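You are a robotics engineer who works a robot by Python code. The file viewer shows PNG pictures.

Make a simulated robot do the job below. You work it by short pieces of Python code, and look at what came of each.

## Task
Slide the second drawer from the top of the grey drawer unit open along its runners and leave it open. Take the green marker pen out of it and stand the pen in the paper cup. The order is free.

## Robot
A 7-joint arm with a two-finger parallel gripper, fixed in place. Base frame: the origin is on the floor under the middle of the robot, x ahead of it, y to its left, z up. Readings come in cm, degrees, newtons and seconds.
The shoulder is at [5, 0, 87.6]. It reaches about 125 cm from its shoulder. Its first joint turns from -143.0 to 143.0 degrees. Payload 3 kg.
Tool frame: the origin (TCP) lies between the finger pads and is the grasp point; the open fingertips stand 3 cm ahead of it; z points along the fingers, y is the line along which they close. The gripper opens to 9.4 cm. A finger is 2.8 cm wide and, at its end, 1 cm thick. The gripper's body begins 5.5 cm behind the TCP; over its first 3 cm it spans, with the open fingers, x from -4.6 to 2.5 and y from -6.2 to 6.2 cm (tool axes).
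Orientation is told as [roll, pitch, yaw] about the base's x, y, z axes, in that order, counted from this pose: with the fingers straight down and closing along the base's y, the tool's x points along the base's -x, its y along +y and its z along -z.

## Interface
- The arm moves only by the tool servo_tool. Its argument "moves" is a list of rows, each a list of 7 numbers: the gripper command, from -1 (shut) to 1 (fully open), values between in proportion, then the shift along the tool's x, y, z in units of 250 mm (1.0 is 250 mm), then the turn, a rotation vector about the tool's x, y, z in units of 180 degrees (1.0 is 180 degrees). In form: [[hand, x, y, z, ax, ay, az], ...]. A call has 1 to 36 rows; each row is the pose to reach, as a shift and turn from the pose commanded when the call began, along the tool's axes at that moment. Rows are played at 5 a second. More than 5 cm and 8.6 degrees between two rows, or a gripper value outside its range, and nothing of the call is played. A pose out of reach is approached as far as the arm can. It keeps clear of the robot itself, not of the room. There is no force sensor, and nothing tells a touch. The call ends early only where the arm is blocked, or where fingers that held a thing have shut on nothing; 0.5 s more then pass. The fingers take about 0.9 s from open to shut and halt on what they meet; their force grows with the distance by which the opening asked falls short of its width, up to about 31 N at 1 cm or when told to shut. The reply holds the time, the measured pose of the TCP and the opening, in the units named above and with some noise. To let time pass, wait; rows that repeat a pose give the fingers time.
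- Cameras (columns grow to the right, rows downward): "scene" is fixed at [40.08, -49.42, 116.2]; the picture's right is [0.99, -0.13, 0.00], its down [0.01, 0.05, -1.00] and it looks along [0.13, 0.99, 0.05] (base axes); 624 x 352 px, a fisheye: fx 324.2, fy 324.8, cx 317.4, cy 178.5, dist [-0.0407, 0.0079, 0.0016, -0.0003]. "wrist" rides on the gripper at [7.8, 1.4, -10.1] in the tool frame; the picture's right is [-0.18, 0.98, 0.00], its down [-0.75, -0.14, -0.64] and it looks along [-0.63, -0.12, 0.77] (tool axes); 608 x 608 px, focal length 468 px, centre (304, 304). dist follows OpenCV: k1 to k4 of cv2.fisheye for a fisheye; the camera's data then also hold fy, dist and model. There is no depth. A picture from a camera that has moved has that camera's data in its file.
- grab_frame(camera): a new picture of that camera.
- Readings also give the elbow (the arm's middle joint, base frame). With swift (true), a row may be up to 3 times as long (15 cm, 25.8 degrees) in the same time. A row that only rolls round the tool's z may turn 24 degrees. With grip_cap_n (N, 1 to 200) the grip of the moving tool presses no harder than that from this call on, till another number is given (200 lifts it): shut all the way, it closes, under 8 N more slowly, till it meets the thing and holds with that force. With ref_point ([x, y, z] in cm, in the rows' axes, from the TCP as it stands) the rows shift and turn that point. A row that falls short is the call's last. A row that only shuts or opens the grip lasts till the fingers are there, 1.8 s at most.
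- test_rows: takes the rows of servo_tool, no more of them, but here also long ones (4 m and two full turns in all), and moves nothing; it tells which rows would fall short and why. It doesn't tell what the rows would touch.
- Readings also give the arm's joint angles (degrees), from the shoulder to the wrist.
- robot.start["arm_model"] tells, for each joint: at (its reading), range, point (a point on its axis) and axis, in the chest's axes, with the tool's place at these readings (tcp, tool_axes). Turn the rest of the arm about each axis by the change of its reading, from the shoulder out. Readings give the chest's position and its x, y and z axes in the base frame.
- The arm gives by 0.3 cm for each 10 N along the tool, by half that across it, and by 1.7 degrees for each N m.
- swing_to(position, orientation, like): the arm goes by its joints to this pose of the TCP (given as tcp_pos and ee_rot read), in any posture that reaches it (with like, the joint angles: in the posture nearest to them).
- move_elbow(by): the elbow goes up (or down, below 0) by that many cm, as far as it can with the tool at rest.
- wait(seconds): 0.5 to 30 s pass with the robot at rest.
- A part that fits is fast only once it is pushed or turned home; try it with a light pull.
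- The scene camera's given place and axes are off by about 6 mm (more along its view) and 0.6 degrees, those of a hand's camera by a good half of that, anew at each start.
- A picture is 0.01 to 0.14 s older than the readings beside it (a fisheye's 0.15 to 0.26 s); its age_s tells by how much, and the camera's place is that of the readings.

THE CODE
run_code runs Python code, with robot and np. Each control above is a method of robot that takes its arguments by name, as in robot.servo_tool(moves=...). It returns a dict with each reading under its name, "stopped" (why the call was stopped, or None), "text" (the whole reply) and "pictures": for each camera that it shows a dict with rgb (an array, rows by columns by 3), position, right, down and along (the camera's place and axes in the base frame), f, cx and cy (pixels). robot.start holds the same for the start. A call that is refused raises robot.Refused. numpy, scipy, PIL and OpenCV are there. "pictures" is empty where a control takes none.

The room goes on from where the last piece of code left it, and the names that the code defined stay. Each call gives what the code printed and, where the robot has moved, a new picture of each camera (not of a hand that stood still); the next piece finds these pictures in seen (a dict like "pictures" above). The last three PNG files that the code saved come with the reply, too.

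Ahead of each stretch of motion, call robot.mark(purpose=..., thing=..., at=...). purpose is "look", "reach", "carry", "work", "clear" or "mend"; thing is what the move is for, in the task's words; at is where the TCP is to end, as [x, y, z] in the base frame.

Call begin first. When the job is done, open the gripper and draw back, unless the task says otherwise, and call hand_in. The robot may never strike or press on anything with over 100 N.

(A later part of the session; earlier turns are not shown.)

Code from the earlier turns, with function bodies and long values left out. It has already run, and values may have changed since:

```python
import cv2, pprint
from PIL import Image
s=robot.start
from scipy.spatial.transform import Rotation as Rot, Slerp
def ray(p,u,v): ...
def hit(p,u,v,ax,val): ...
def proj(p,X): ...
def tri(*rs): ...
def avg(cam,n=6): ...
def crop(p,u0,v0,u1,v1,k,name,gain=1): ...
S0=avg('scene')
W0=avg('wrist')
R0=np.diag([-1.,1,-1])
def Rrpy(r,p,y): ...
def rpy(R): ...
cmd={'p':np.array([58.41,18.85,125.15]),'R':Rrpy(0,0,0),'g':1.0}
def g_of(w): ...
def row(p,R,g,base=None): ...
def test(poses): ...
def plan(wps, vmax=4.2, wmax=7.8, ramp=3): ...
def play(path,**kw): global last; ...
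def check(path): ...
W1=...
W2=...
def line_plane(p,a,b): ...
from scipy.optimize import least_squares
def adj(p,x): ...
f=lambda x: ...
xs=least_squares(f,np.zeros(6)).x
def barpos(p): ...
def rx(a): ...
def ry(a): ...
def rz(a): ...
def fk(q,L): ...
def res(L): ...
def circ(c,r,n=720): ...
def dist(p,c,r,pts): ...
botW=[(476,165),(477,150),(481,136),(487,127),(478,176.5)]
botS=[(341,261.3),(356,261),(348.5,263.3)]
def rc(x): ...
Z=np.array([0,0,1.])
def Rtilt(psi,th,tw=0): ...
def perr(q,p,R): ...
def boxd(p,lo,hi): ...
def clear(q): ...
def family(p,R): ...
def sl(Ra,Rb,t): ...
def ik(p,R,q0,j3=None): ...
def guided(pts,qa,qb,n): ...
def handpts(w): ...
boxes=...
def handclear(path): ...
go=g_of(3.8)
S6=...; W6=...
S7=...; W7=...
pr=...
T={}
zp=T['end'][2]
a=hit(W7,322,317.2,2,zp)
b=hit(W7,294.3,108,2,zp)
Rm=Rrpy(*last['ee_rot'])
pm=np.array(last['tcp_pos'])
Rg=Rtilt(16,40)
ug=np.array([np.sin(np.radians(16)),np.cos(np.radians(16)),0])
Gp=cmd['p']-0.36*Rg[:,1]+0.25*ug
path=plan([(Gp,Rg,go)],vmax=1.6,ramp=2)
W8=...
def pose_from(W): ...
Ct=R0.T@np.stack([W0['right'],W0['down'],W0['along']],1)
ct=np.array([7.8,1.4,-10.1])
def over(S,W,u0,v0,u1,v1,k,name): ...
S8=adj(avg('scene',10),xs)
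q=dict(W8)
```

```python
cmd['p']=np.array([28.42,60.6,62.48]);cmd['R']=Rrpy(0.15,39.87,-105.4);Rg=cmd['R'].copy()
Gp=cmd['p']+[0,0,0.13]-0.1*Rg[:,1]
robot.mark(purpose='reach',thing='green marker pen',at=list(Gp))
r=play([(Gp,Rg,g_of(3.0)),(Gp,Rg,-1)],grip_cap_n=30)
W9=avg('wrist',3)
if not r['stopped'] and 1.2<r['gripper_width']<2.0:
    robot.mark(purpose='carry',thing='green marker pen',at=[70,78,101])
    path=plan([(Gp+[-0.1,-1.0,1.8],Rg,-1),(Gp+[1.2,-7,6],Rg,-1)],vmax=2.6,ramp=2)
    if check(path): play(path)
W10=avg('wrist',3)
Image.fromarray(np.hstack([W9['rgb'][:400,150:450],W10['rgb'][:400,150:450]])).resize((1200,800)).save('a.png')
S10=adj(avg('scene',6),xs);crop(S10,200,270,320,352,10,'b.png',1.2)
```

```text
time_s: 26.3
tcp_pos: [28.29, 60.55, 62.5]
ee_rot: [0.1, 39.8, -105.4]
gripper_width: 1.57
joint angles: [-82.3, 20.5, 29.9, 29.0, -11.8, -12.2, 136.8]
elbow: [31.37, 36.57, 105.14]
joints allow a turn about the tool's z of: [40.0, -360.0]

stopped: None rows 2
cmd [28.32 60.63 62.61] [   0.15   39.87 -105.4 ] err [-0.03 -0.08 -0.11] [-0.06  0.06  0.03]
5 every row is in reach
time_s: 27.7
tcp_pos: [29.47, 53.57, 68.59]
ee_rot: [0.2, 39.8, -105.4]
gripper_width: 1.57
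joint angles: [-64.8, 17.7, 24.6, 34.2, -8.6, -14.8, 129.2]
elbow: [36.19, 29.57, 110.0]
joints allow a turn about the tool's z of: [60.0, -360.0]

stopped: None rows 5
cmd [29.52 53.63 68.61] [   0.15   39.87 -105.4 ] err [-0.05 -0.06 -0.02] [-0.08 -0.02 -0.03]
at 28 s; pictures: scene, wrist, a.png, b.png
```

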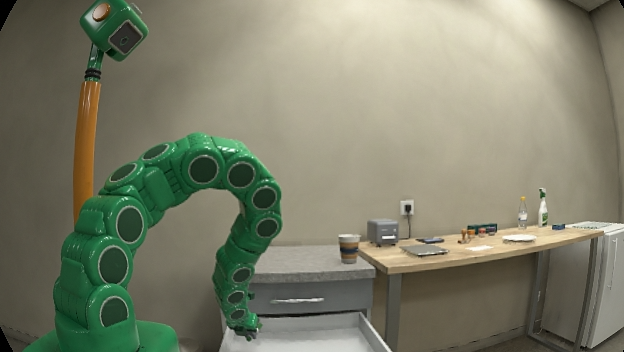

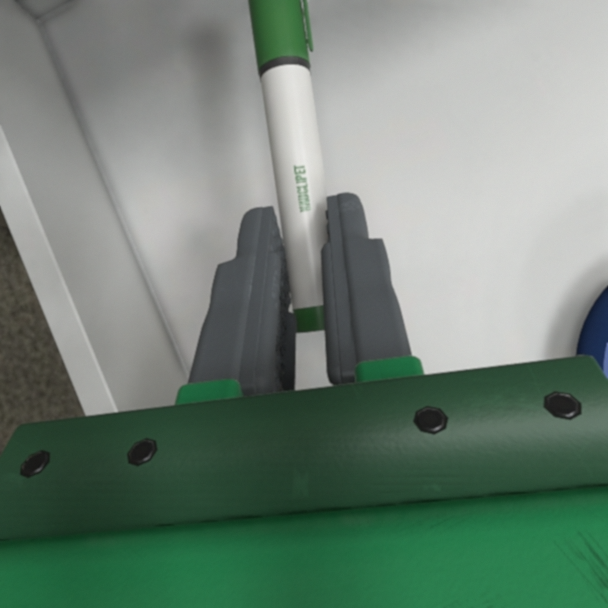

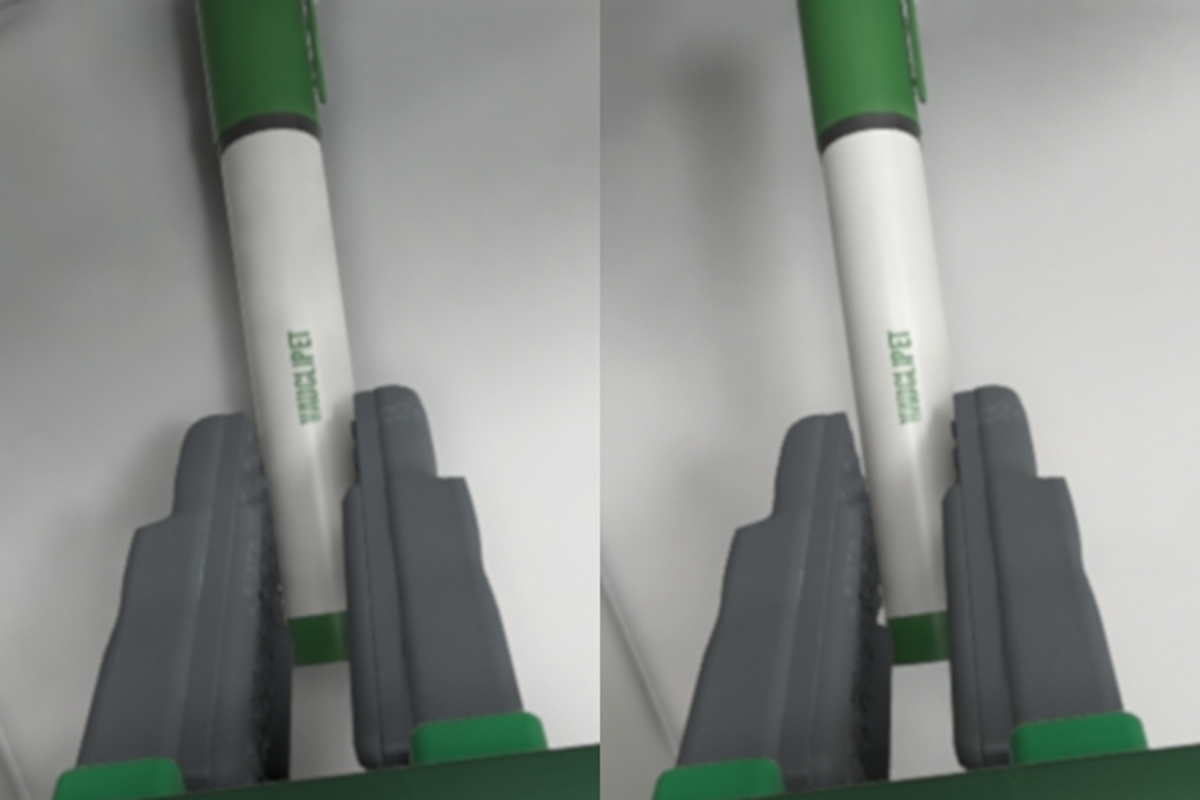

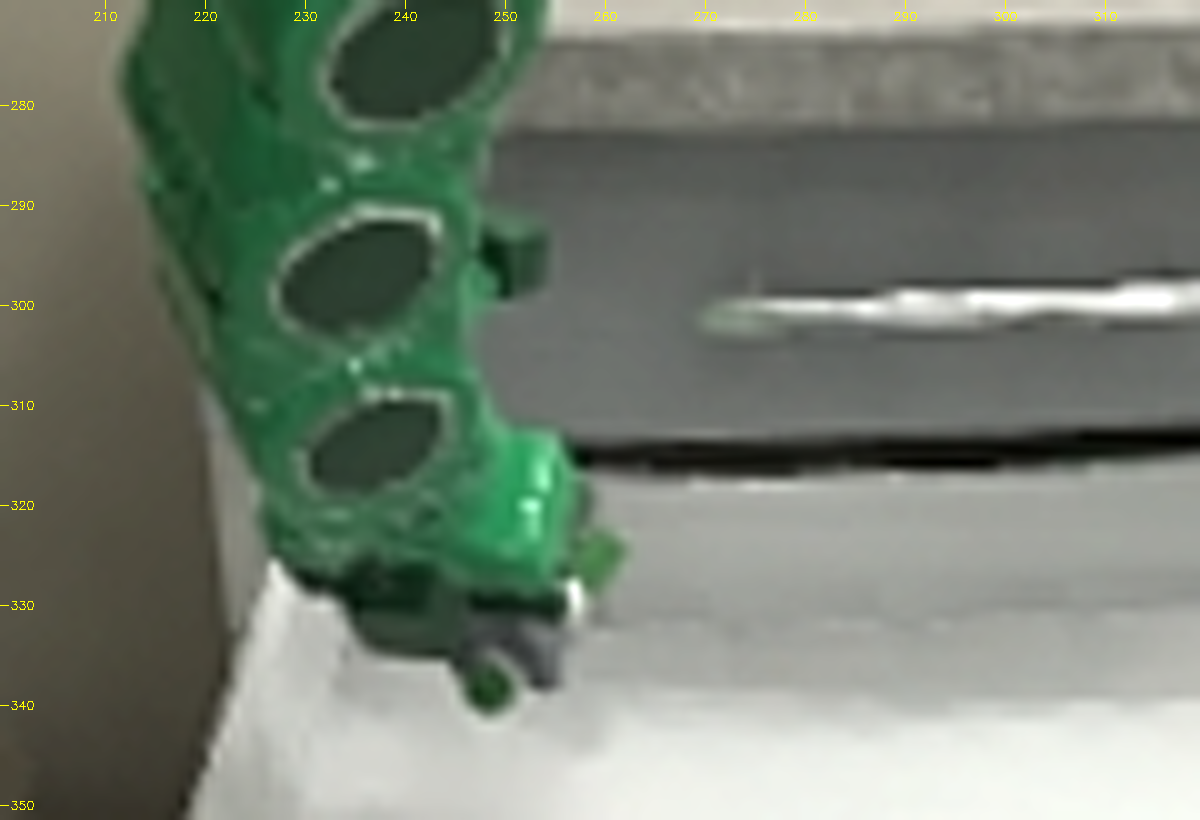

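```python
p9,R9=pose_from(W9)
e0=R9.T@(hit(W9,319.5,330,2,p9[2]-2.45)-p9);e1=R9.T@(hit(W9,285.5,75.5,2,p9[2]-2.42)-p9)
dp=(e1-e0)/np.linalg.norm(e1-e0);print(e0,dp,np.linalg.norm(e1-e0))
e0[1]=0;dp[1]=0;dp/=np.linalg.norm(dp);Lp=13.1;tip=e0+Lp*dp;print('tip',tip)
def penclear(path):
    o={}
    for p,R,g in path:
        X=p+(e0+np.linspace(0,Lp,14)[:,None]*dp)@R.T
        for k,b in boxes.items(): o[k]=round(min(o.get(k,99),float(boxd(X,*b).min())-0.9),1)
    return o
thv=np.degrees(np.arctan2(dp[0],dp[2]));print('tilt for upright pen',thv)
for z in (99,104,112):
    for th in (36,39,42,45,48,51):
        q,e=ik(np.array([70.3,78.7,z]),Rtilt(40,th,180),[-50,24,0,4,0,15,0],0);print(z,th,q.round(0),round(e,2))
V=np.array([56.5,61.5,110.5]);Rv=Rtilt(40,thv,180)
qv,e=ik(V,Rv,[-50,15,0,15,0,10,0],2);print(qv,e)
qa,e=ik(cmd['p'],cmd['R'],last['joint angles'])
gd=guided([cmd['p'],[33.5,50,79],[42,51,96],V],qa,qv,14)
for p,R,q in gd: print(p,R[:,2],R@dp,q.round(0),clear(q))
path=plan([(p,R,-1) for p,R,q in gd[1:-1]]+[(V,Rv,-1)],vmax=4,wmax=8.2)
check(path);print(handclear(path),penclear(path))
```

```text
[-2.57 -0.03  1.05] [0.77 0.01 0.64] 8.378212361486144
tip [7.5  0.   9.43]
tilt for upright pen 50.23522548358829
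99 36 [-50.  29.  -0.  -5.  -0.  24.   0.] 0.99
99 39 [-50.  29.  -0.  -5.  -0.  23.   0.] 0.44
99 42 [-50.  28.  -0.  -2.  -0.  20.   0.] 0.0
99 45 [-50.  26.  -0.   2.  -0.  16.   1.] 0.0
99 48 [-50.  25.  -0.   4.  -0.  13.   1.] 0.0
99 51 [-50.  24.  -0.   6.  -1.  11.   1.] 0.0
104 36 [-50.  28.  -0.  -5.  -0.  25.   0.] 1.49
104 39 [-50.  28.  -0.  -5.  -0.  24.   0.] 0.95
104 42 [-50.  28.  -0.  -5.  -0.  23.   0.] 0.4
104 45 [-50.  27.  -0.  -1.  -0.  20.   0.] 0.0
104 48 [-50.  25.  -0.   2.  -0.  16.   1.] 0.0
104 51 [-50.  24.  -0.   4.  -0.  13.   1.] 0.0
112 36 [-50.  27.  -0.  -5.  -0.  26.   0.] 2.5
112 39 [-50.  27.  -0.  -5.  -0.  25.   0.] 1.97
112 42 [-50.  27.  -0.  -5.  -0.  24.   0.] 1.44
112 45 [-50.  27.  -0.  -4.  -0.  24.   0.] 0.91
112 48 [-50.  27.  -0.  -4.  -0.  23.   0.] 0.37
112 51 [-50.  25.  -0.  -1.  -0.  19.   0.] 0.0
[-51.99   9.76   1.95  22.45 -12.01   3.6    9.23] 0.0010624772051391772
[29.52 53.63 68.61] [ 0.17  0.62 -0.77] [0.27 0.96 0.  ] [-65.  18.  25.  34.  -8. -15. 129.] (16.7, 6.0)
[30.83 51.94 72.18] [ 0.14  0.63 -0.77] [ 0.13  0.99 -0.  ] [-59.  16.  23.  35.  -9. -13. 120.] (18.5, 9.5)
[32.25 50.7  75.87] [ 0.13  0.64 -0.76] [-0.02  1.   -0.01] [-55.  14.  21.  35.  -9. -12. 111.] (19.9, 13.1)
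[33.77 49.89 79.65] [ 0.13  0.65 -0.75] [-0.18  0.98 -0.03] [-52.  13.  19.  36.  -9. -10. 102.] (21.0, 16.8)
[35.41 49.49 83.45] [ 0.14  0.65 -0.74] [-0.32  0.94 -0.09] [-50.  11.  18.  36.  -9.  -9.  92.] (22.3, 20.5)
[37.17 49.48 87.23] [ 0.17  0.66 -0.73] [-0.44  0.88 -0.18] [-50.   9.  16.  35. -10.  -8.  83.] (23.5, 24.1)
[39.06 49.85 90.93] [ 0.2   0.66 -0.72] [-0.53  0.79 -0.3 ] [-50.   8.  14.  34. -10.  -6.  74.] (24.8, 24.8)
[41.08 50.58 94.51] [ 0.23  0.66 -0.71] [-0.57  0.69 -0.44] [-50.   7.  12.  33. -10.  -5.  65.] (26.0, 24.8)
[43.25 51.65 97.91] [ 0.27  0.66 -0.7 ] [-0.56  0.58 -0.58] [-51.   7.  11.  32. -11.  -3.  55.] (27.2, 24.8)
[ 45.58  53.04 101.09] [ 0.32  0.65 -0.69] [-0.51  0.47 -0.72] [-52.   7.   9.  31. -11.  -2.  46.] (28.2, 24.8)
[ 48.05  54.74 103.99] [ 0.36  0.64 -0.68] [-0.42  0.35 -0.84] [-52.   7.   7.  29. -11.  -1.  37.] (29.2, 24.8)
[ 50.7   56.73 106.55] [ 0.4   0.62 -0.67] [-0.3   0.23 -0.93] [-53.   7.   5.  27. -11.   1.  28.] (30.0, 24.8)
[ 53.51  58.99 108.74] [ 0.45  0.61 -0.66] [-0.16  0.11 -0.98] [-53.   8.   4.  25. -12.   2.  18.] (30.5, 24.8)
[ 56.5  61.5 110.5] [ 0.49  0.59 -0.64] [-0. -0. -1.] [-52.  10.   2.  22. -12.   4.   9.] (30.8, 24.8)
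23 every row is in reach
{'front': 17.8, 'bar': 26.2, 'lwall': 7.5, 'topdrawer': 12.8, 'counter': 12.4, 'h1': 11.5, 'floor': 9.2} {'front': 22.9, 'bar': 30.1, 'lwall': 7.5, 'topdrawer': 3.9, 'counter': 4.7, 'h1': 4.7, 'floor': 9.0}
at 28 s; pictures: scene, wrist
```

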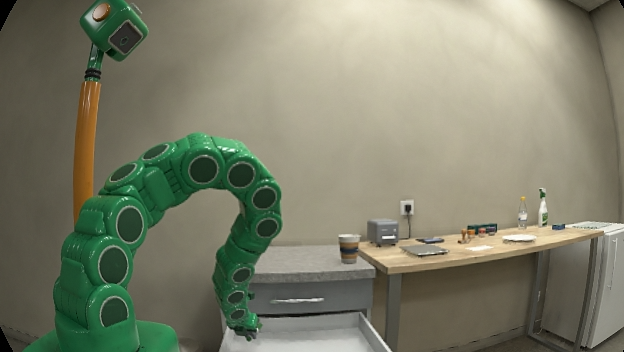

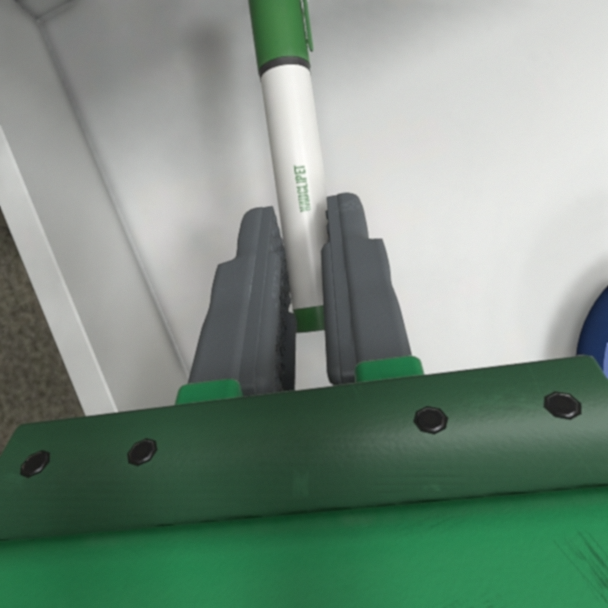

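```python
V=np.array([55,59.7,107.5])
qv,e=ik(V,Rv,[-50,10,0,22,0,3,0],0);print(qv,e)
gd=guided([cmd['p'],[33.5,50,79],[42,50.5,95.5],V],qa,qv,14)
path=plan([(p,R,-1) for p,R,q in gd[1:-1]]+[(V,Rv,-1)],vmax=4,wmax=8.2)
print(handclear(path),penclear(path))
robot.mark(purpose='carry',thing='green marker pen',at=[69.5,77.7,99.3])
if check(path):
    play(path)
    W11=avg('wrist',4);S11=adj(avg('scene',8),xs)
    crop(W11,150,0,450,300,4,'a.png');crop(S11,280,170,400,285,9,'b.png',1.1)
```

```text
[-50.07   9.23  -0.01  24.58  -0.7    1.25   0.76] 0.0002169123659508676
{'front': 17.9, 'bar': 26.3, 'lwall': 7.3, 'topdrawer': 12.7, 'counter': 12.3, 'h1': 11.4, 'floor': 9.0} {'front': 22.9, 'bar': 30.1, 'lwall': 7.4, 'topdrawer': 3.9, 'counter': 5.3, 'h1': 5.1, 'floor': 8.9}
23 every row is in reach
time_s: 32.9
tcp_pos: [54.91, 59.49, 107.49]
ee_rot: [0.1, -50.3, 50.3]
gripper_width: 1.57
joint angles: [-59.0, 8.9, 10.8, 24.5, -79.9, 3.8, 63.9]
elbow: [32.38, 25.96, 137.9]
joints allow a turn about the tool's z of: [230.0, -230.0]

stopped: None rows 23
cmd [ 55.   59.7 107.5] [ -0.   -50.24  50.  ] err [-0.09 -0.21 -0.01] [0.09 0.01 0.38]
at 33 s; pictures: scene, wrist, a.png, b.png
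```

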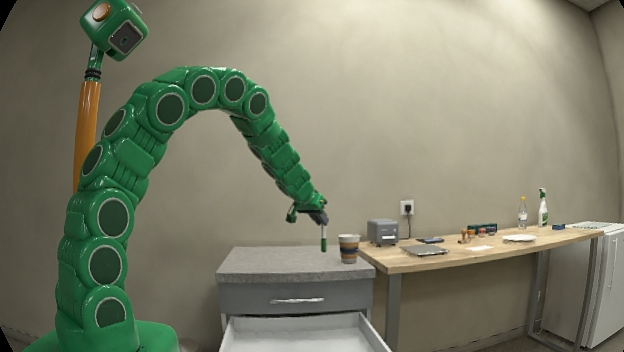

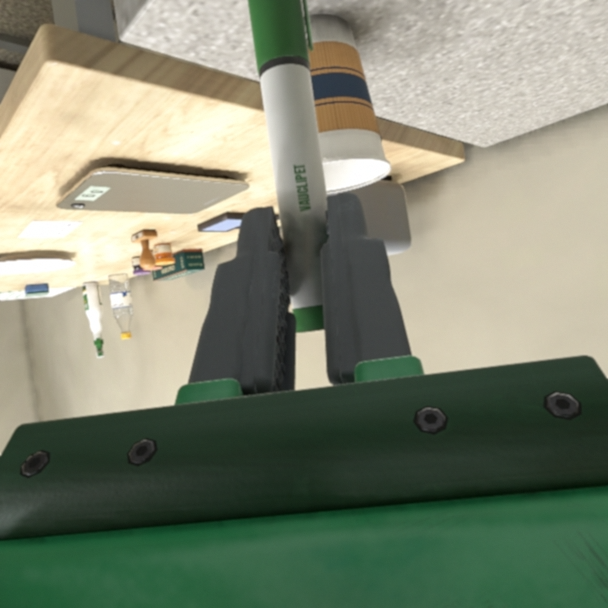

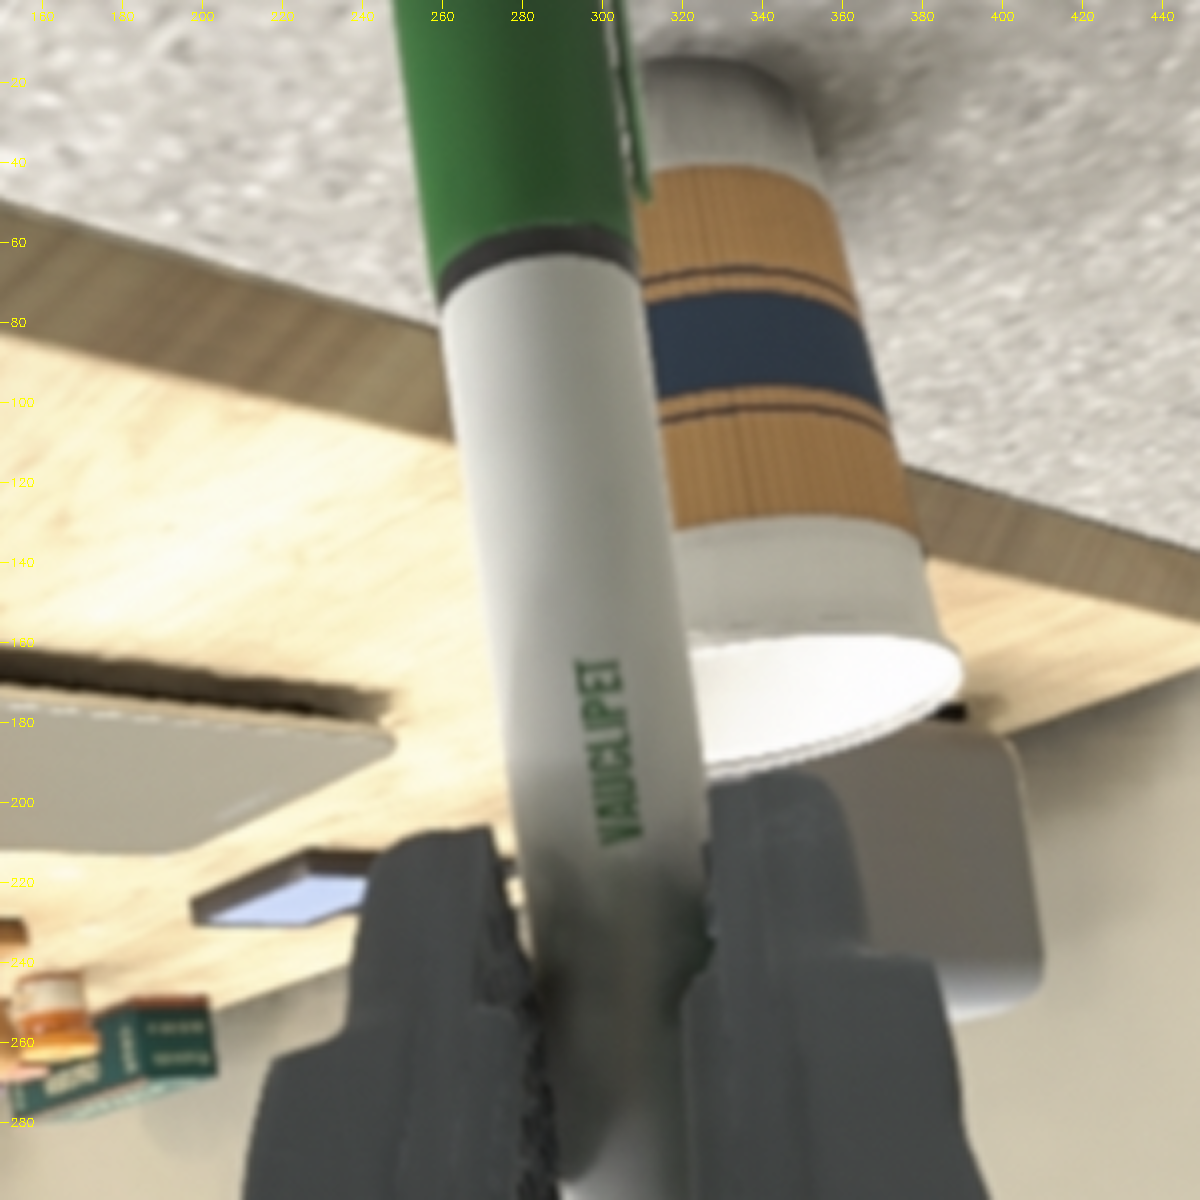

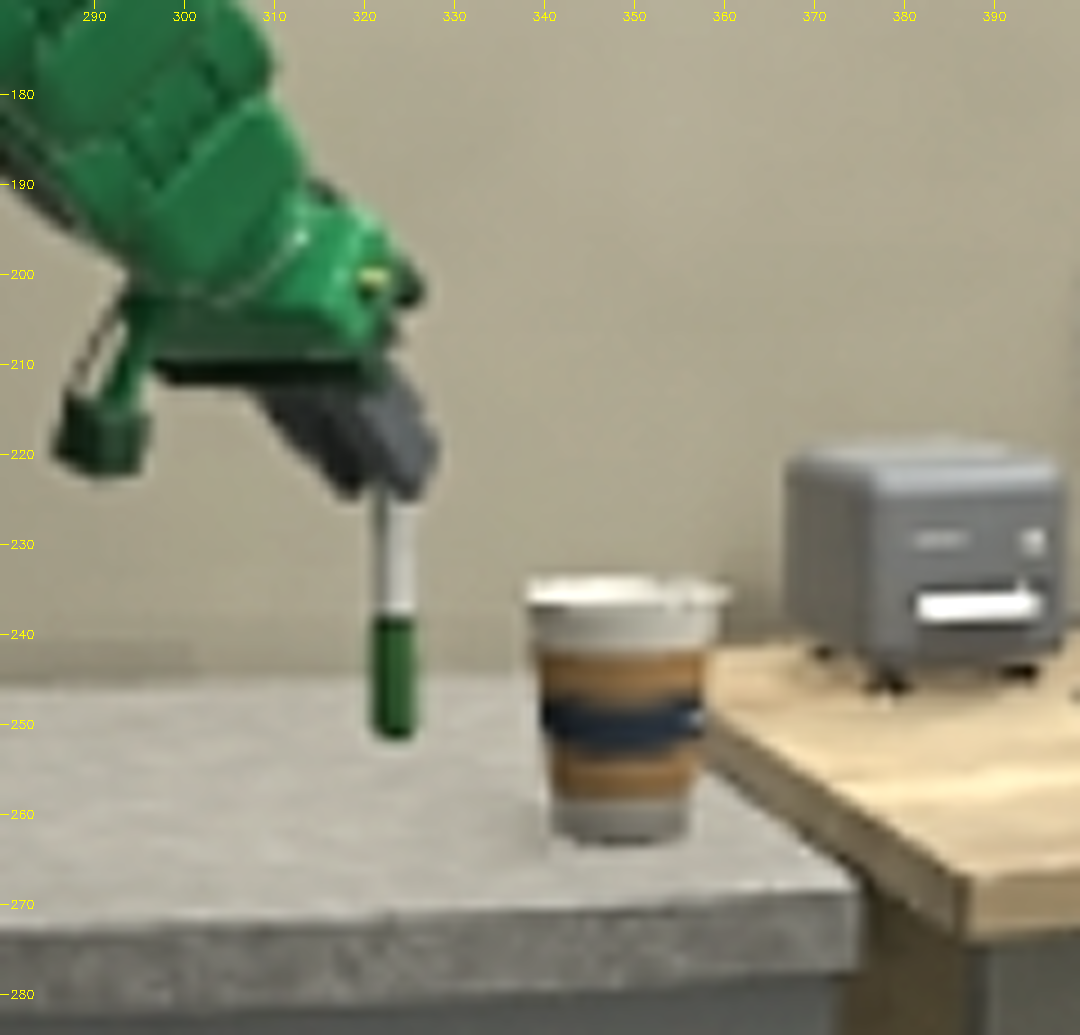

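```python
views=dict(W0=W0,W1=W1,W2=W2,W6=W6,W7=W7,W8=W8,W11=W11)
obs=dict(h1=dict(S=(323.8,299.3),W1=(328,76),W2=(548,290)),h2=dict(S=(324.8,331.4),W1=(232.6,76),W2=(313,274.5)),
 h3=dict(W1=(161.3,76),W2=(146,263)),h4=dict(W1=(112,75.5),W2=(36,255)),
 g12=dict(S=(371,307.8),W1=(327,218.5)),g23=dict(S=(370.3,337.3),W1=(255.5,204)),und=dict(S=(375.1,277.3),W1=(408,255)),
 FR=dict(S=(375.1,268),W11=(119,39)),tb=dict(S=(387,273.7),W11=(42,25),W1=(407.5,298)),tt=dict(S=(387,267),W11=(49,60),W1=(429.5,302)),
 BR=dict(W1=(585,86),W11=(484,147)),tbl=dict(W1=(587,106.5),W11=(465,161)),
 pen=dict(S=(247.8,345.1),W6=(240.9,183.5),W7=(322,317.2),W8=(319.3,330.7)),corner=dict(W0=(540,17.5),W1=(113,173)),foot=dict(W0=(501,36.5),W1=(79,196)))
toolS=[('W11',[1.35,1.3,3],(318.3,225)),('W11',[1.35,-1.3,3],(324.8,225.2)),('W11',list(e0+8.38*dp),(323.1,237.7)),('W7',[-1.35,2.4,3],(255.6,337.2)),('W6',[-1.35,2.4,3],(258.2,334.6))]
cupobs=dict(rim=dict(W1=[(605.5,115.2),(580.5,207),(600,169),(592,190),(606,148)],W11=[(390,166),(384,175.5),(370,183),(350,190),(330,194.3),(385,159.7),(350,158.3),(326,161.5)],S=[(337.9,235.3),(360.8,235.2),(348,233.5)]),
 bot=dict(W1=botW,W11=[(312,14.5),(325,13.3),(337,15.5),(346,21),(350.5,28)],S=botS),
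 st=dict(W1=[(577.3,119),(567,139),(561.3,160),(557.5,180),(556.5,198)],W11=[(320,131.3),(340,128.8),(360,128),(374,130.3),(379.3,134)],S=[(339.3,241.3),(358.2,241),(349,242.3)]),
 sb=dict(W1=[(508,123.5),(499.3,139),(495,158),(493.8,175),(496,182)],W11=[(313,42),(330,40.5),(345,42),(355,47)],S=[(340.8,257.3),(356.4,257),(348.5,258.4)]))
def bundle():
    vn=list(views);pn=list(obs);cn=list(cupobs);base={k:pose_from(v) for k,v in views.items()}
    def unpack(x):
        cams={'S':adj(S0,x[:6])};poses={};m=x[6:12]
        for i,k in enumerate(vn):
            d=x[12+6*i:18+6*i];p=base[k][0]+d[:3];R=Rot.from_rotvec(np.radians(d[3:])).as_matrix()@base[k][1];poses[k]=(p,R)
            C=R@Rot.from_rotvec(np.radians(m[3:])).as_matrix()@Ct
            cams[k]=dict(position=p+R@(ct+m[:3]),right=C[:,0],down=C[:,1],along=C[:,2],f=468.4,cx=303.5,cy=303.5)
        j=12+6*len(vn);pts=dict(zip(pn,x[j:j+3*len(pn)].reshape(-1,3)));return cams,poses,pts,x[j+3*len(pn):]
    def sd(cam,c,r,pp):
        uv=proj(cam,circ(c,r,361));t=np.gradient(uv,axis=0);t/=np.linalg.norm(t,axis=1)[:,None];o=[]
        for a in pp:
            i=np.argmin(((uv-a)**2).sum(1));d=np.array(a)-uv[i];o.append(t[i,0]*d[1]-t[i,1]*d[0])
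        return np.array(o)
    def f(x):
        cams,poses,pts,c=unpack(x);o=[x[:6]/[.6,1,.6,.6,.6,.6],x[6:12]/.35]
        o+=[x[12+6*i:18+6*i]/[.12,.12,.12,.15,.15,.15] for i in range(len(vn))]
        for n,ob in obs.items():
            for k,uv in ob.items(): o.append((proj(cams[k],pts[n])[0]-uv)/(.5 if k=='S' else 1.2))
        for k,t,uv in toolS: o.append((proj(cams['S'],poses[k][0]+poses[k][1]@np.array(t))[0]-uv)/.6)
        p,R=poses['W7']
        for t,uv in (([1.3,-1.92,3],(238.3,211.5)),([-1.3,-1.92,3],(259,277)),([1.3,1.92,3],(362,190))): o.append((proj(cams['W7'],p+R@np.array(t))[0]-uv)/2)
        for i,n in enumerate(cn):
            for k,pp in cupobs[n].items(): o.append(sd(cams[k],[c[0],c[1],c[2+2*i]],c[3+2*i],pp)/(.5 if k=='S' else 1.2))
        o.append([(c[4]-pts['FR'][2])/.1,(pts['BR'][2]-pts['FR'][2])/.1,(pts['pen'][2]-60.05)/.15,(pts['FR'][0]-pts['und'][0])/.1,(pts['FR'][1]-pts['und'][1])/.1])
        return np.concatenate(o)
    cams=dict(views,S=adj(S0,xs))
    x0=np.r_[xs,np.zeros(6+6*len(vn)),np.concatenate([tri(*[ray(cams[k],*uv) for k,uv in ob.items()])[0] for ob in obs.values()]),[70.3,78.7,97.8,4.8,86.6,3.1,95.3,4.2,88.4,3.3]]
    so=least_squares(f,x0,loss='soft_l1',f_scale=2,max_nfev=25);sg=np.sqrt(np.diag(np.linalg.inv(so.jac.T@so.jac)))
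    cams,poses,pts,c=unpack(so.x);print('cost',so.cost,len(so.fun)-len(x0),'max',np.abs(so.fun).max());print('scene',so.x[:6],'mount',so.x[6:12]);print('cup',c,sg[-10:])
    return so.x,cams,poses,pts,c
xb,cams,poses,pts,cup=bundle()
for k,v in pts.items(): print(k,v)
p,R=poses['W11'];print(p,pose_from(W11)[0])
for L in (12.8,13,13.2,13.4): print(L,proj(cams['S'],p+R@(e0+L*dp)))
```

```text
cost 16.69299197959758 92 max 1.9018012547193546
scene [-0.09  0.09  0.27 -0.57  0.6  -0.12] mount [ 0.24  0.01 -0.2  -0.08  0.26  0.01]
cup [69.69 78.46 98.18  4.67 86.98  3.12 95.89  4.32 89.21  3.55] [0.24 0.34 0.14 0.07 0.18 0.09 0.16 0.16 0.19 0.17]
h1 [57.21 64.86 75.99]
h2 [57.34 64.96 62.29]
h3 [57.35 65.   48.54]
h4 [57.29 64.97 36.7 ]
g12 [76.68 68.63 69.4 ]
g23 [76.89 68.58 55.75]
und [77.1  65.96 83.12]
FR [77.03 66.01 86.87]
tb [80.5  62.14 85.09]
tt [80.34 62.24 87.71]
BR [ 77.22 124.24  86.86]
tbl [ 81.93 127.16  87.21]
pen [28.19 59.4  60.  ]
corner [77.94 69.72 12.87]
foot [83.13 65.49  0.85]
[ 54.92  59.68 107.47] [ 54.95  59.68 107.51]
12.8 [[323.21 248.97]]
13 [[323.22 249.53]]
13.2 [[323.22 250.08]]
13.4 [[323.22 250.64]]
at 33 s; pictures: none, as the robot has not moved
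```

```python
Lp=13.5;tip=e0+Lp*dp;C=np.array([69.7,78.45,0]);ua=np.array([np.sin(np.radians(40)),np.cos(np.radians(40)),0]);va=np.cross(ua,Z)
def penpose(rad_,z,lean,g=-1,lat=0):
    R=Rtilt(40,thv-lean,180);return (C+rad_*ua+lat*va+z*Z-R@tip,R,g)
def cupclear(path,pen=True):
    m=[99,99]
    for p,R,g in path:
        for i,(X,r0) in enumerate(((p+handpts(max(1.6,(g+1)*4.7))@R.T,0),(p+(e0+np.linspace(0,Lp,28)[:,None]*dp)@R.T,0.9))):
            rz_=np.stack([np.linalg.norm(X[:,:2]-C[:2],axis=1),X[:,2]],1);a=np.array([3.05,87]);b=np.array([4.5,98.1])
            t=np.clip((rz_-a)@(b-a)/((b-a)@(b-a)),0,1);m[i]=round(min(m[i],float(np.linalg.norm(rz_-a-t[:,None]*(b-a),axis=1).min())-r0-.1),2)
    return m
wp=[penpose(-11,100,0),penpose(-4.5,101.3,0),penpose(-1.3,99.6,0),penpose(-1.0,96.5,2),penpose(-1.1,91.5,7)]
fin=penpose(-1.4,87.7,12)
path=plan(wp,vmax=3.0);full=plan(wp+[fin],vmax=3.0)
print(cupclear(plan(wp+[fin],vmax=.5)),fin[0])
if check(full):
    robot.mark(purpose='carry',thing='green marker pen',at=list(fin[0]))
    play(path)
    W12=avg('wrist',4);S12=adj(avg('scene',8),xb[:6])
    q=dict(W12);q['rgb']=W12['rgb'].copy();p,R=pose_from(W12);m=xb[6:12];Cc=R@Rot.from_rotvec(np.radians(m[3:])).as_matrix()@Ct
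    q.update(position=p+R@(ct+m[:3]),right=Cc[:,0],down=Cc[:,1],along=Cc[:,2])
    for u,v in proj(q,circ(C+98.18*Z,4.67,60)): cv2.circle(q['rgb'],(int(u),int(v)),1,(255,0,0),-1)
    crop(q,0,0,608,400,2,'a.png');crop(S12,290,180,400,285,9,'b.png',1.1)
```

```text
[1.58, 0.73] [ 68.89  77.49 100.14]
14 every row is in reach
time_s: 35.8
tcp_pos: [68.39, 76.68, 103.9]
ee_rot: [0.2, -43.4, 49.8]
gripper_width: 1.57
joint angles: [-68.0, 24.2, 11.6, 1.9, -2.4, 18.4, -6.2]
elbow: [38.79, 44.62, 121.44]
joints allow a turn about the tool's z of: [180.0, -180.0]

stopped: None rows 12
cmd [ 68.39  76.89 103.9 ] [ -0.   -43.24  50.  ] err [ 0.   -0.21 -0.  ] [ 0.22  0.01 -0.06]
at 36 s; pictures: scene, wrist, a.png, b.png
```

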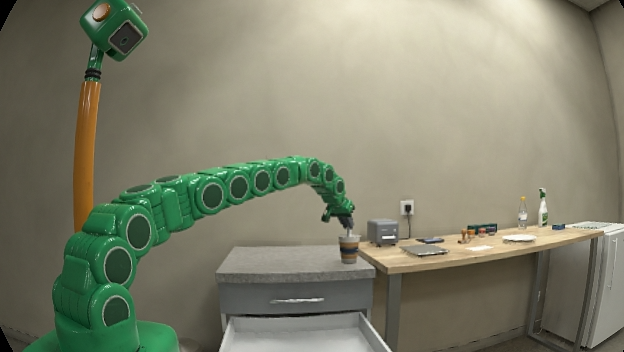

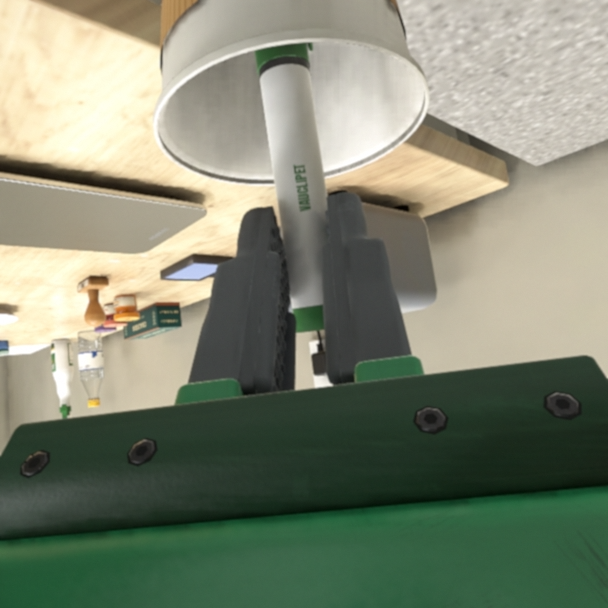

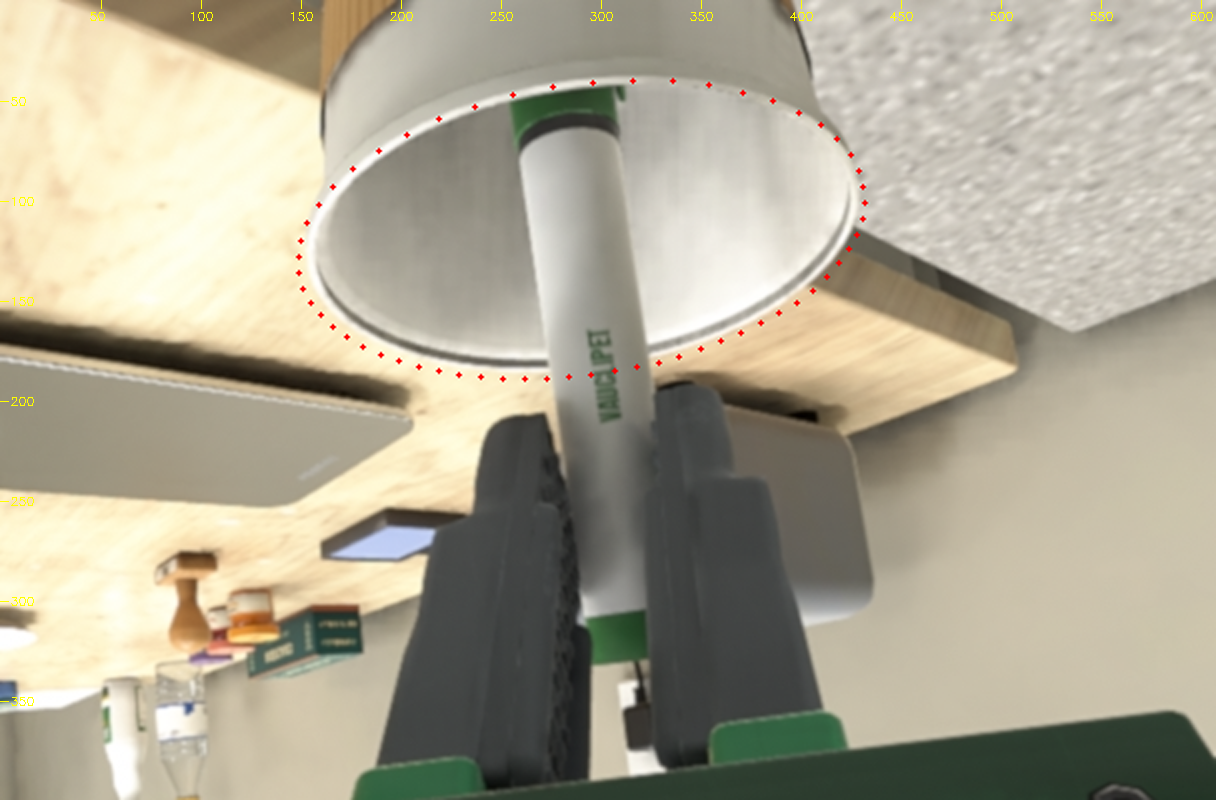

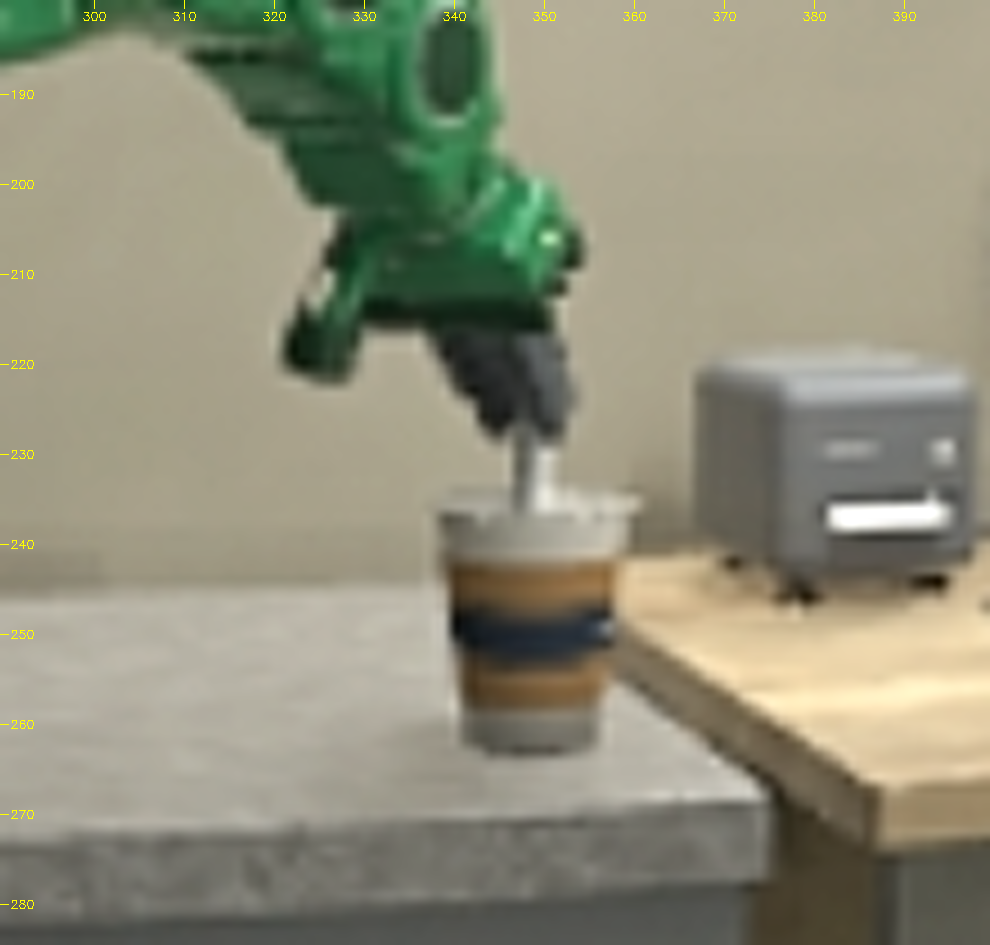

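```python
fin=penpose(-1.25,87.6,12)
path=plan([fin],vmax=1.3,ramp=2)
robot.mark(purpose='carry',thing='green marker pen',at=list(fin[0]))
if check(path):
    r=play(path)
    W13=avg('wrist',2)
    if not r['stopped'] and np.linalg.norm(np.array(r['tcp_pos'])-cmd['p'])<0.6:
        robot.mark(purpose='clear',thing='green marker pen',at=list(fin[0]))
        play([(fin[0],fin[1],g_of(2.8))])
    S13=adj(avg('scene',6),xb[:6]);crop(S13,290,180,400,285,9,'b.png',1.1);Image.fromarray(W13['rgb']).save('a.png')
```

```text
5 every row is in reach
time_s: 37.0
tcp_pos: [69.11, 77.19, 100.13]
ee_rot: [-0.3, -38.7, 50.0]
gripper_width: 1.57
joint angles: [-63.1, 28.5, 8.6, -3.9, 1.3, 23.7, -4.3]
elbow: [40.65, 46.44, 115.0]
joints allow a turn about the tool's z of: [170.0, -170.0]

stopped: None rows 5
cmd [ 68.99  77.6  100.04] [ -0.   -38.24  50.  ] err [ 0.12 -0.41  0.09] [ 0.21 -0.48 -0.19]
time_s: 38.3
tcp_pos: [69.12, 77.34, 100.17]
ee_rot: [0.2, -38.4, 49.6]
gripper_width: 2.78
joint angles: [-60.9, 28.8, 7.2, -4.4, 1.5, 24.2, -3.3]
elbow: [41.2, 46.39, 114.28]
joints allow a turn about the tool's z of: [170.0, -170.0]

stopped: None rows 1
cmd [ 68.99  77.6  100.04] [ -0.   -38.24  50.  ] err [ 0.13 -0.26  0.13] [ 0.23  0.01 -0.28]
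at 38 s; pictures: scene, wrist, b.png, a.png
```

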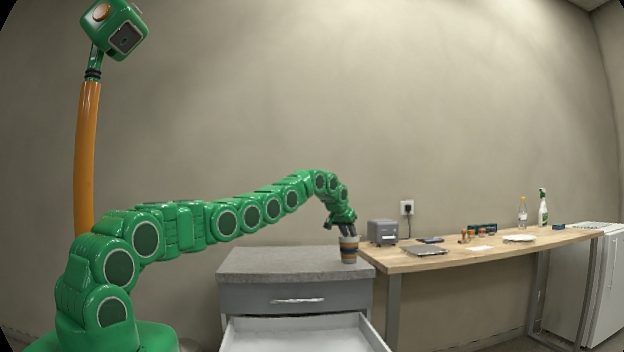

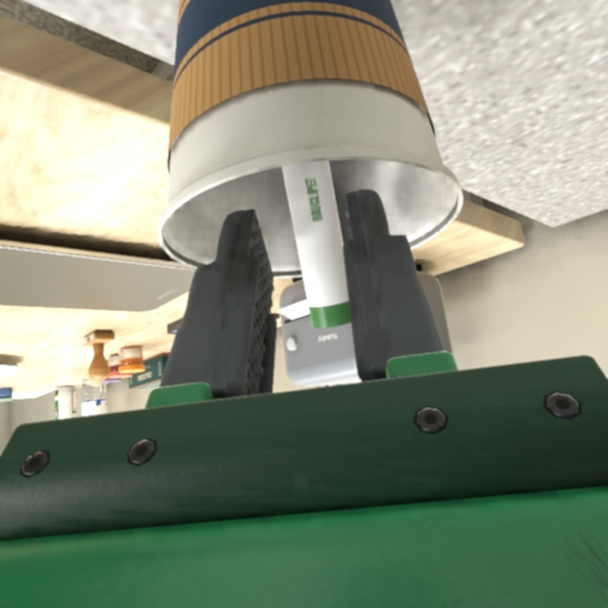

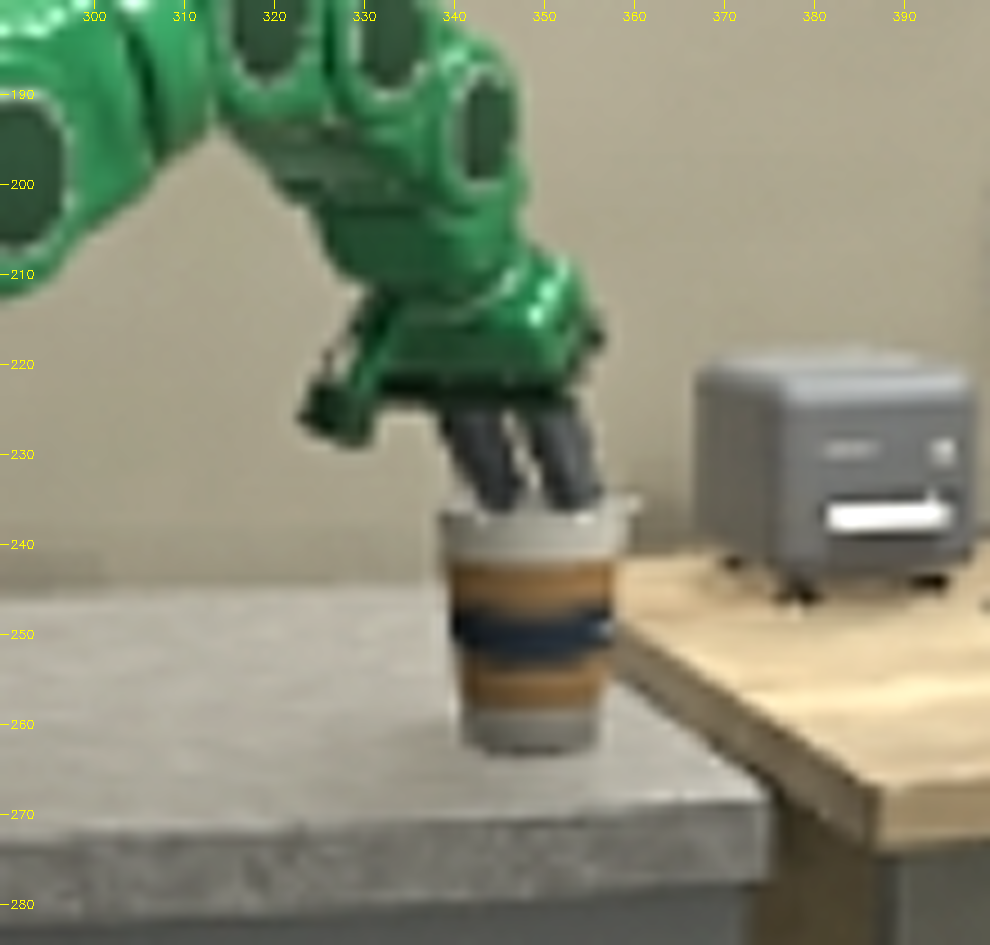

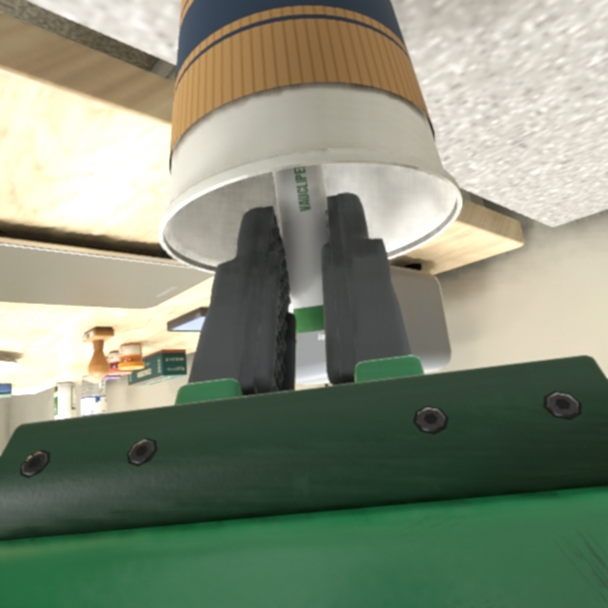

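```python
p0=cmd['p'].copy();Rf=cmd['R'].copy()
wp=[(p0-2*ua+3.8*Z,Rf,g_of(2.8)),(p0-7*ua+8.5*Z,Rf,0.2),(p0-19*ua+14*Z,Rf,1.0)]
print(cupclear(plan(wp,vmax=.5))[0])
path=plan(wp,vmax=3.2)
robot.mark(purpose='clear',thing='green marker pen',at=list(wp[-1][0]))
if check(path):
    play(path)
    S14=adj(avg('scene',6),xb[:6]);crop(S14,200,200,420,352,6,'b.png',1.1)
    print('drawer back wall top, before/after',[int(np.argmax(np.diff(S['rgb'][305:325,310:340].mean((1,2))))) for S in (S6,S14)])
```

```text
1.38
10 every row is in reach
time_s: 40.9
tcp_pos: [56.76, 62.83, 114.0]
ee_rot: [0.3, -38.5, 49.9]
gripper_width: 9.38
joint angles: [-97.5, 8.8, 30.1, 10.4, -56.0, 18.0, 8.4]
elbow: [32.23, 28.87, 135.76]
joints allow a turn about the tool's z of: [170.0, -180.0]

stopped: None rows 10
cmd [ 56.78  63.05 114.04] [ -0.   -38.24  50.  ] err [-0.02 -0.22 -0.04] [0.35 0.01 0.09]
drawer back wall top, before/after [9, 9]
at 41 s; pictures: scene, wrist, b.png
```

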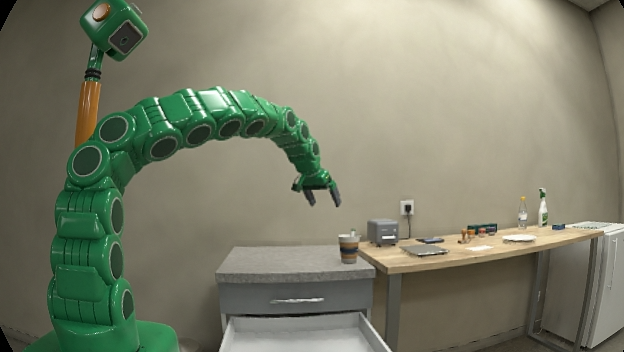

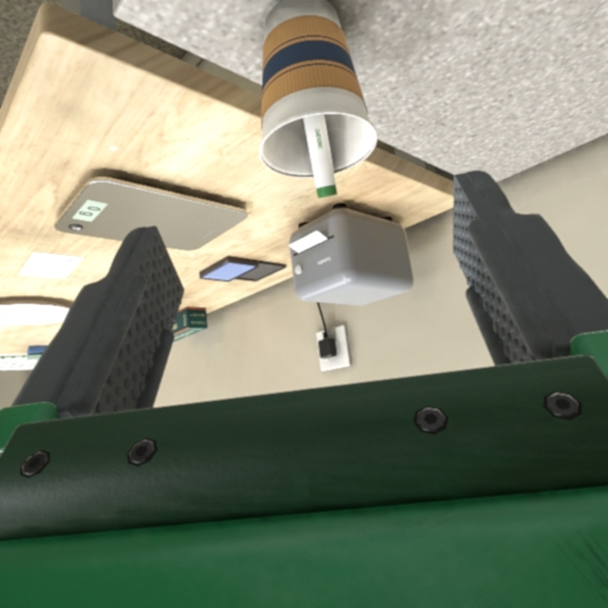

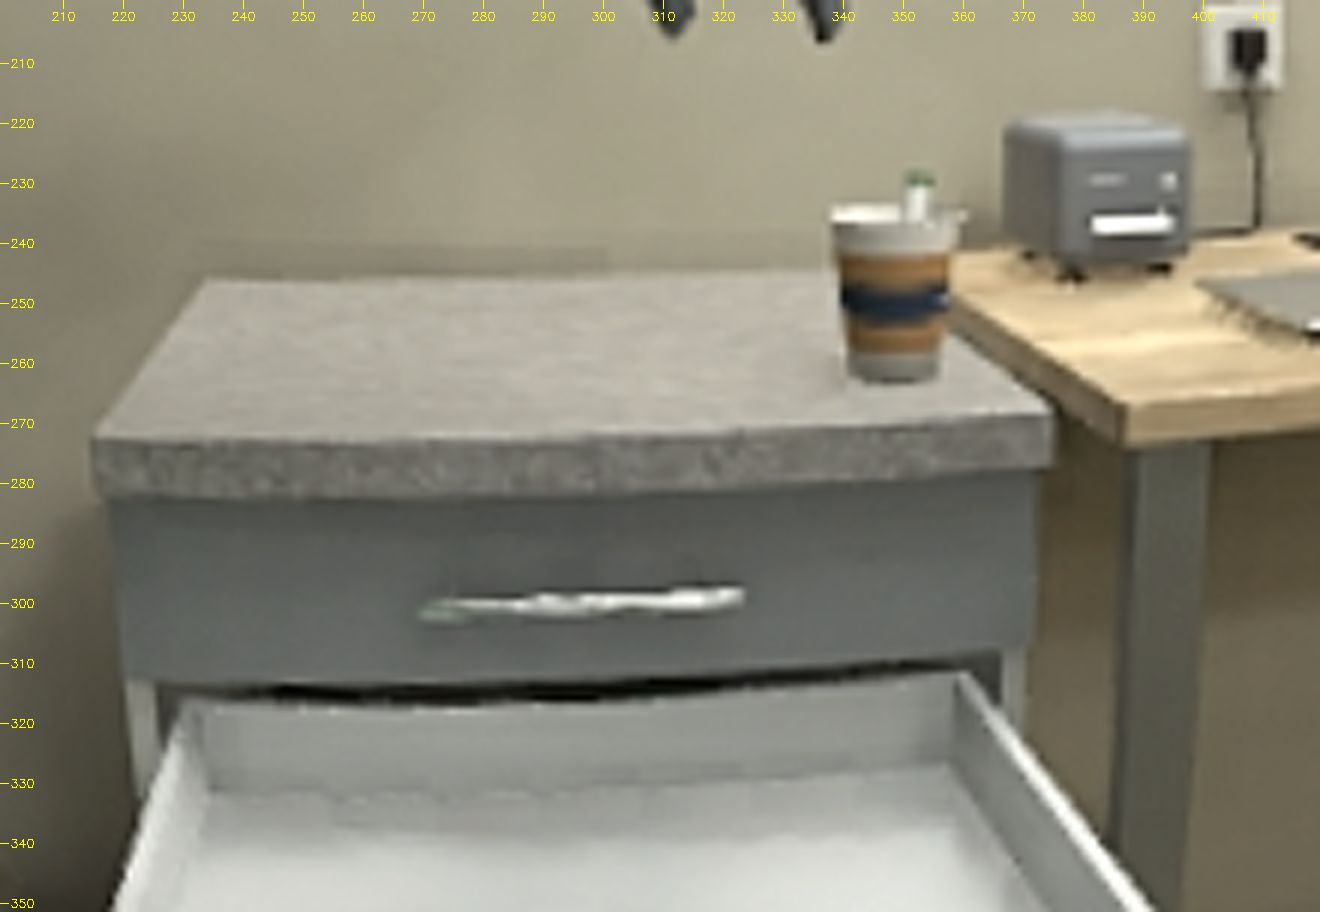

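Request:
hand_in()

```text
Handed in.
```

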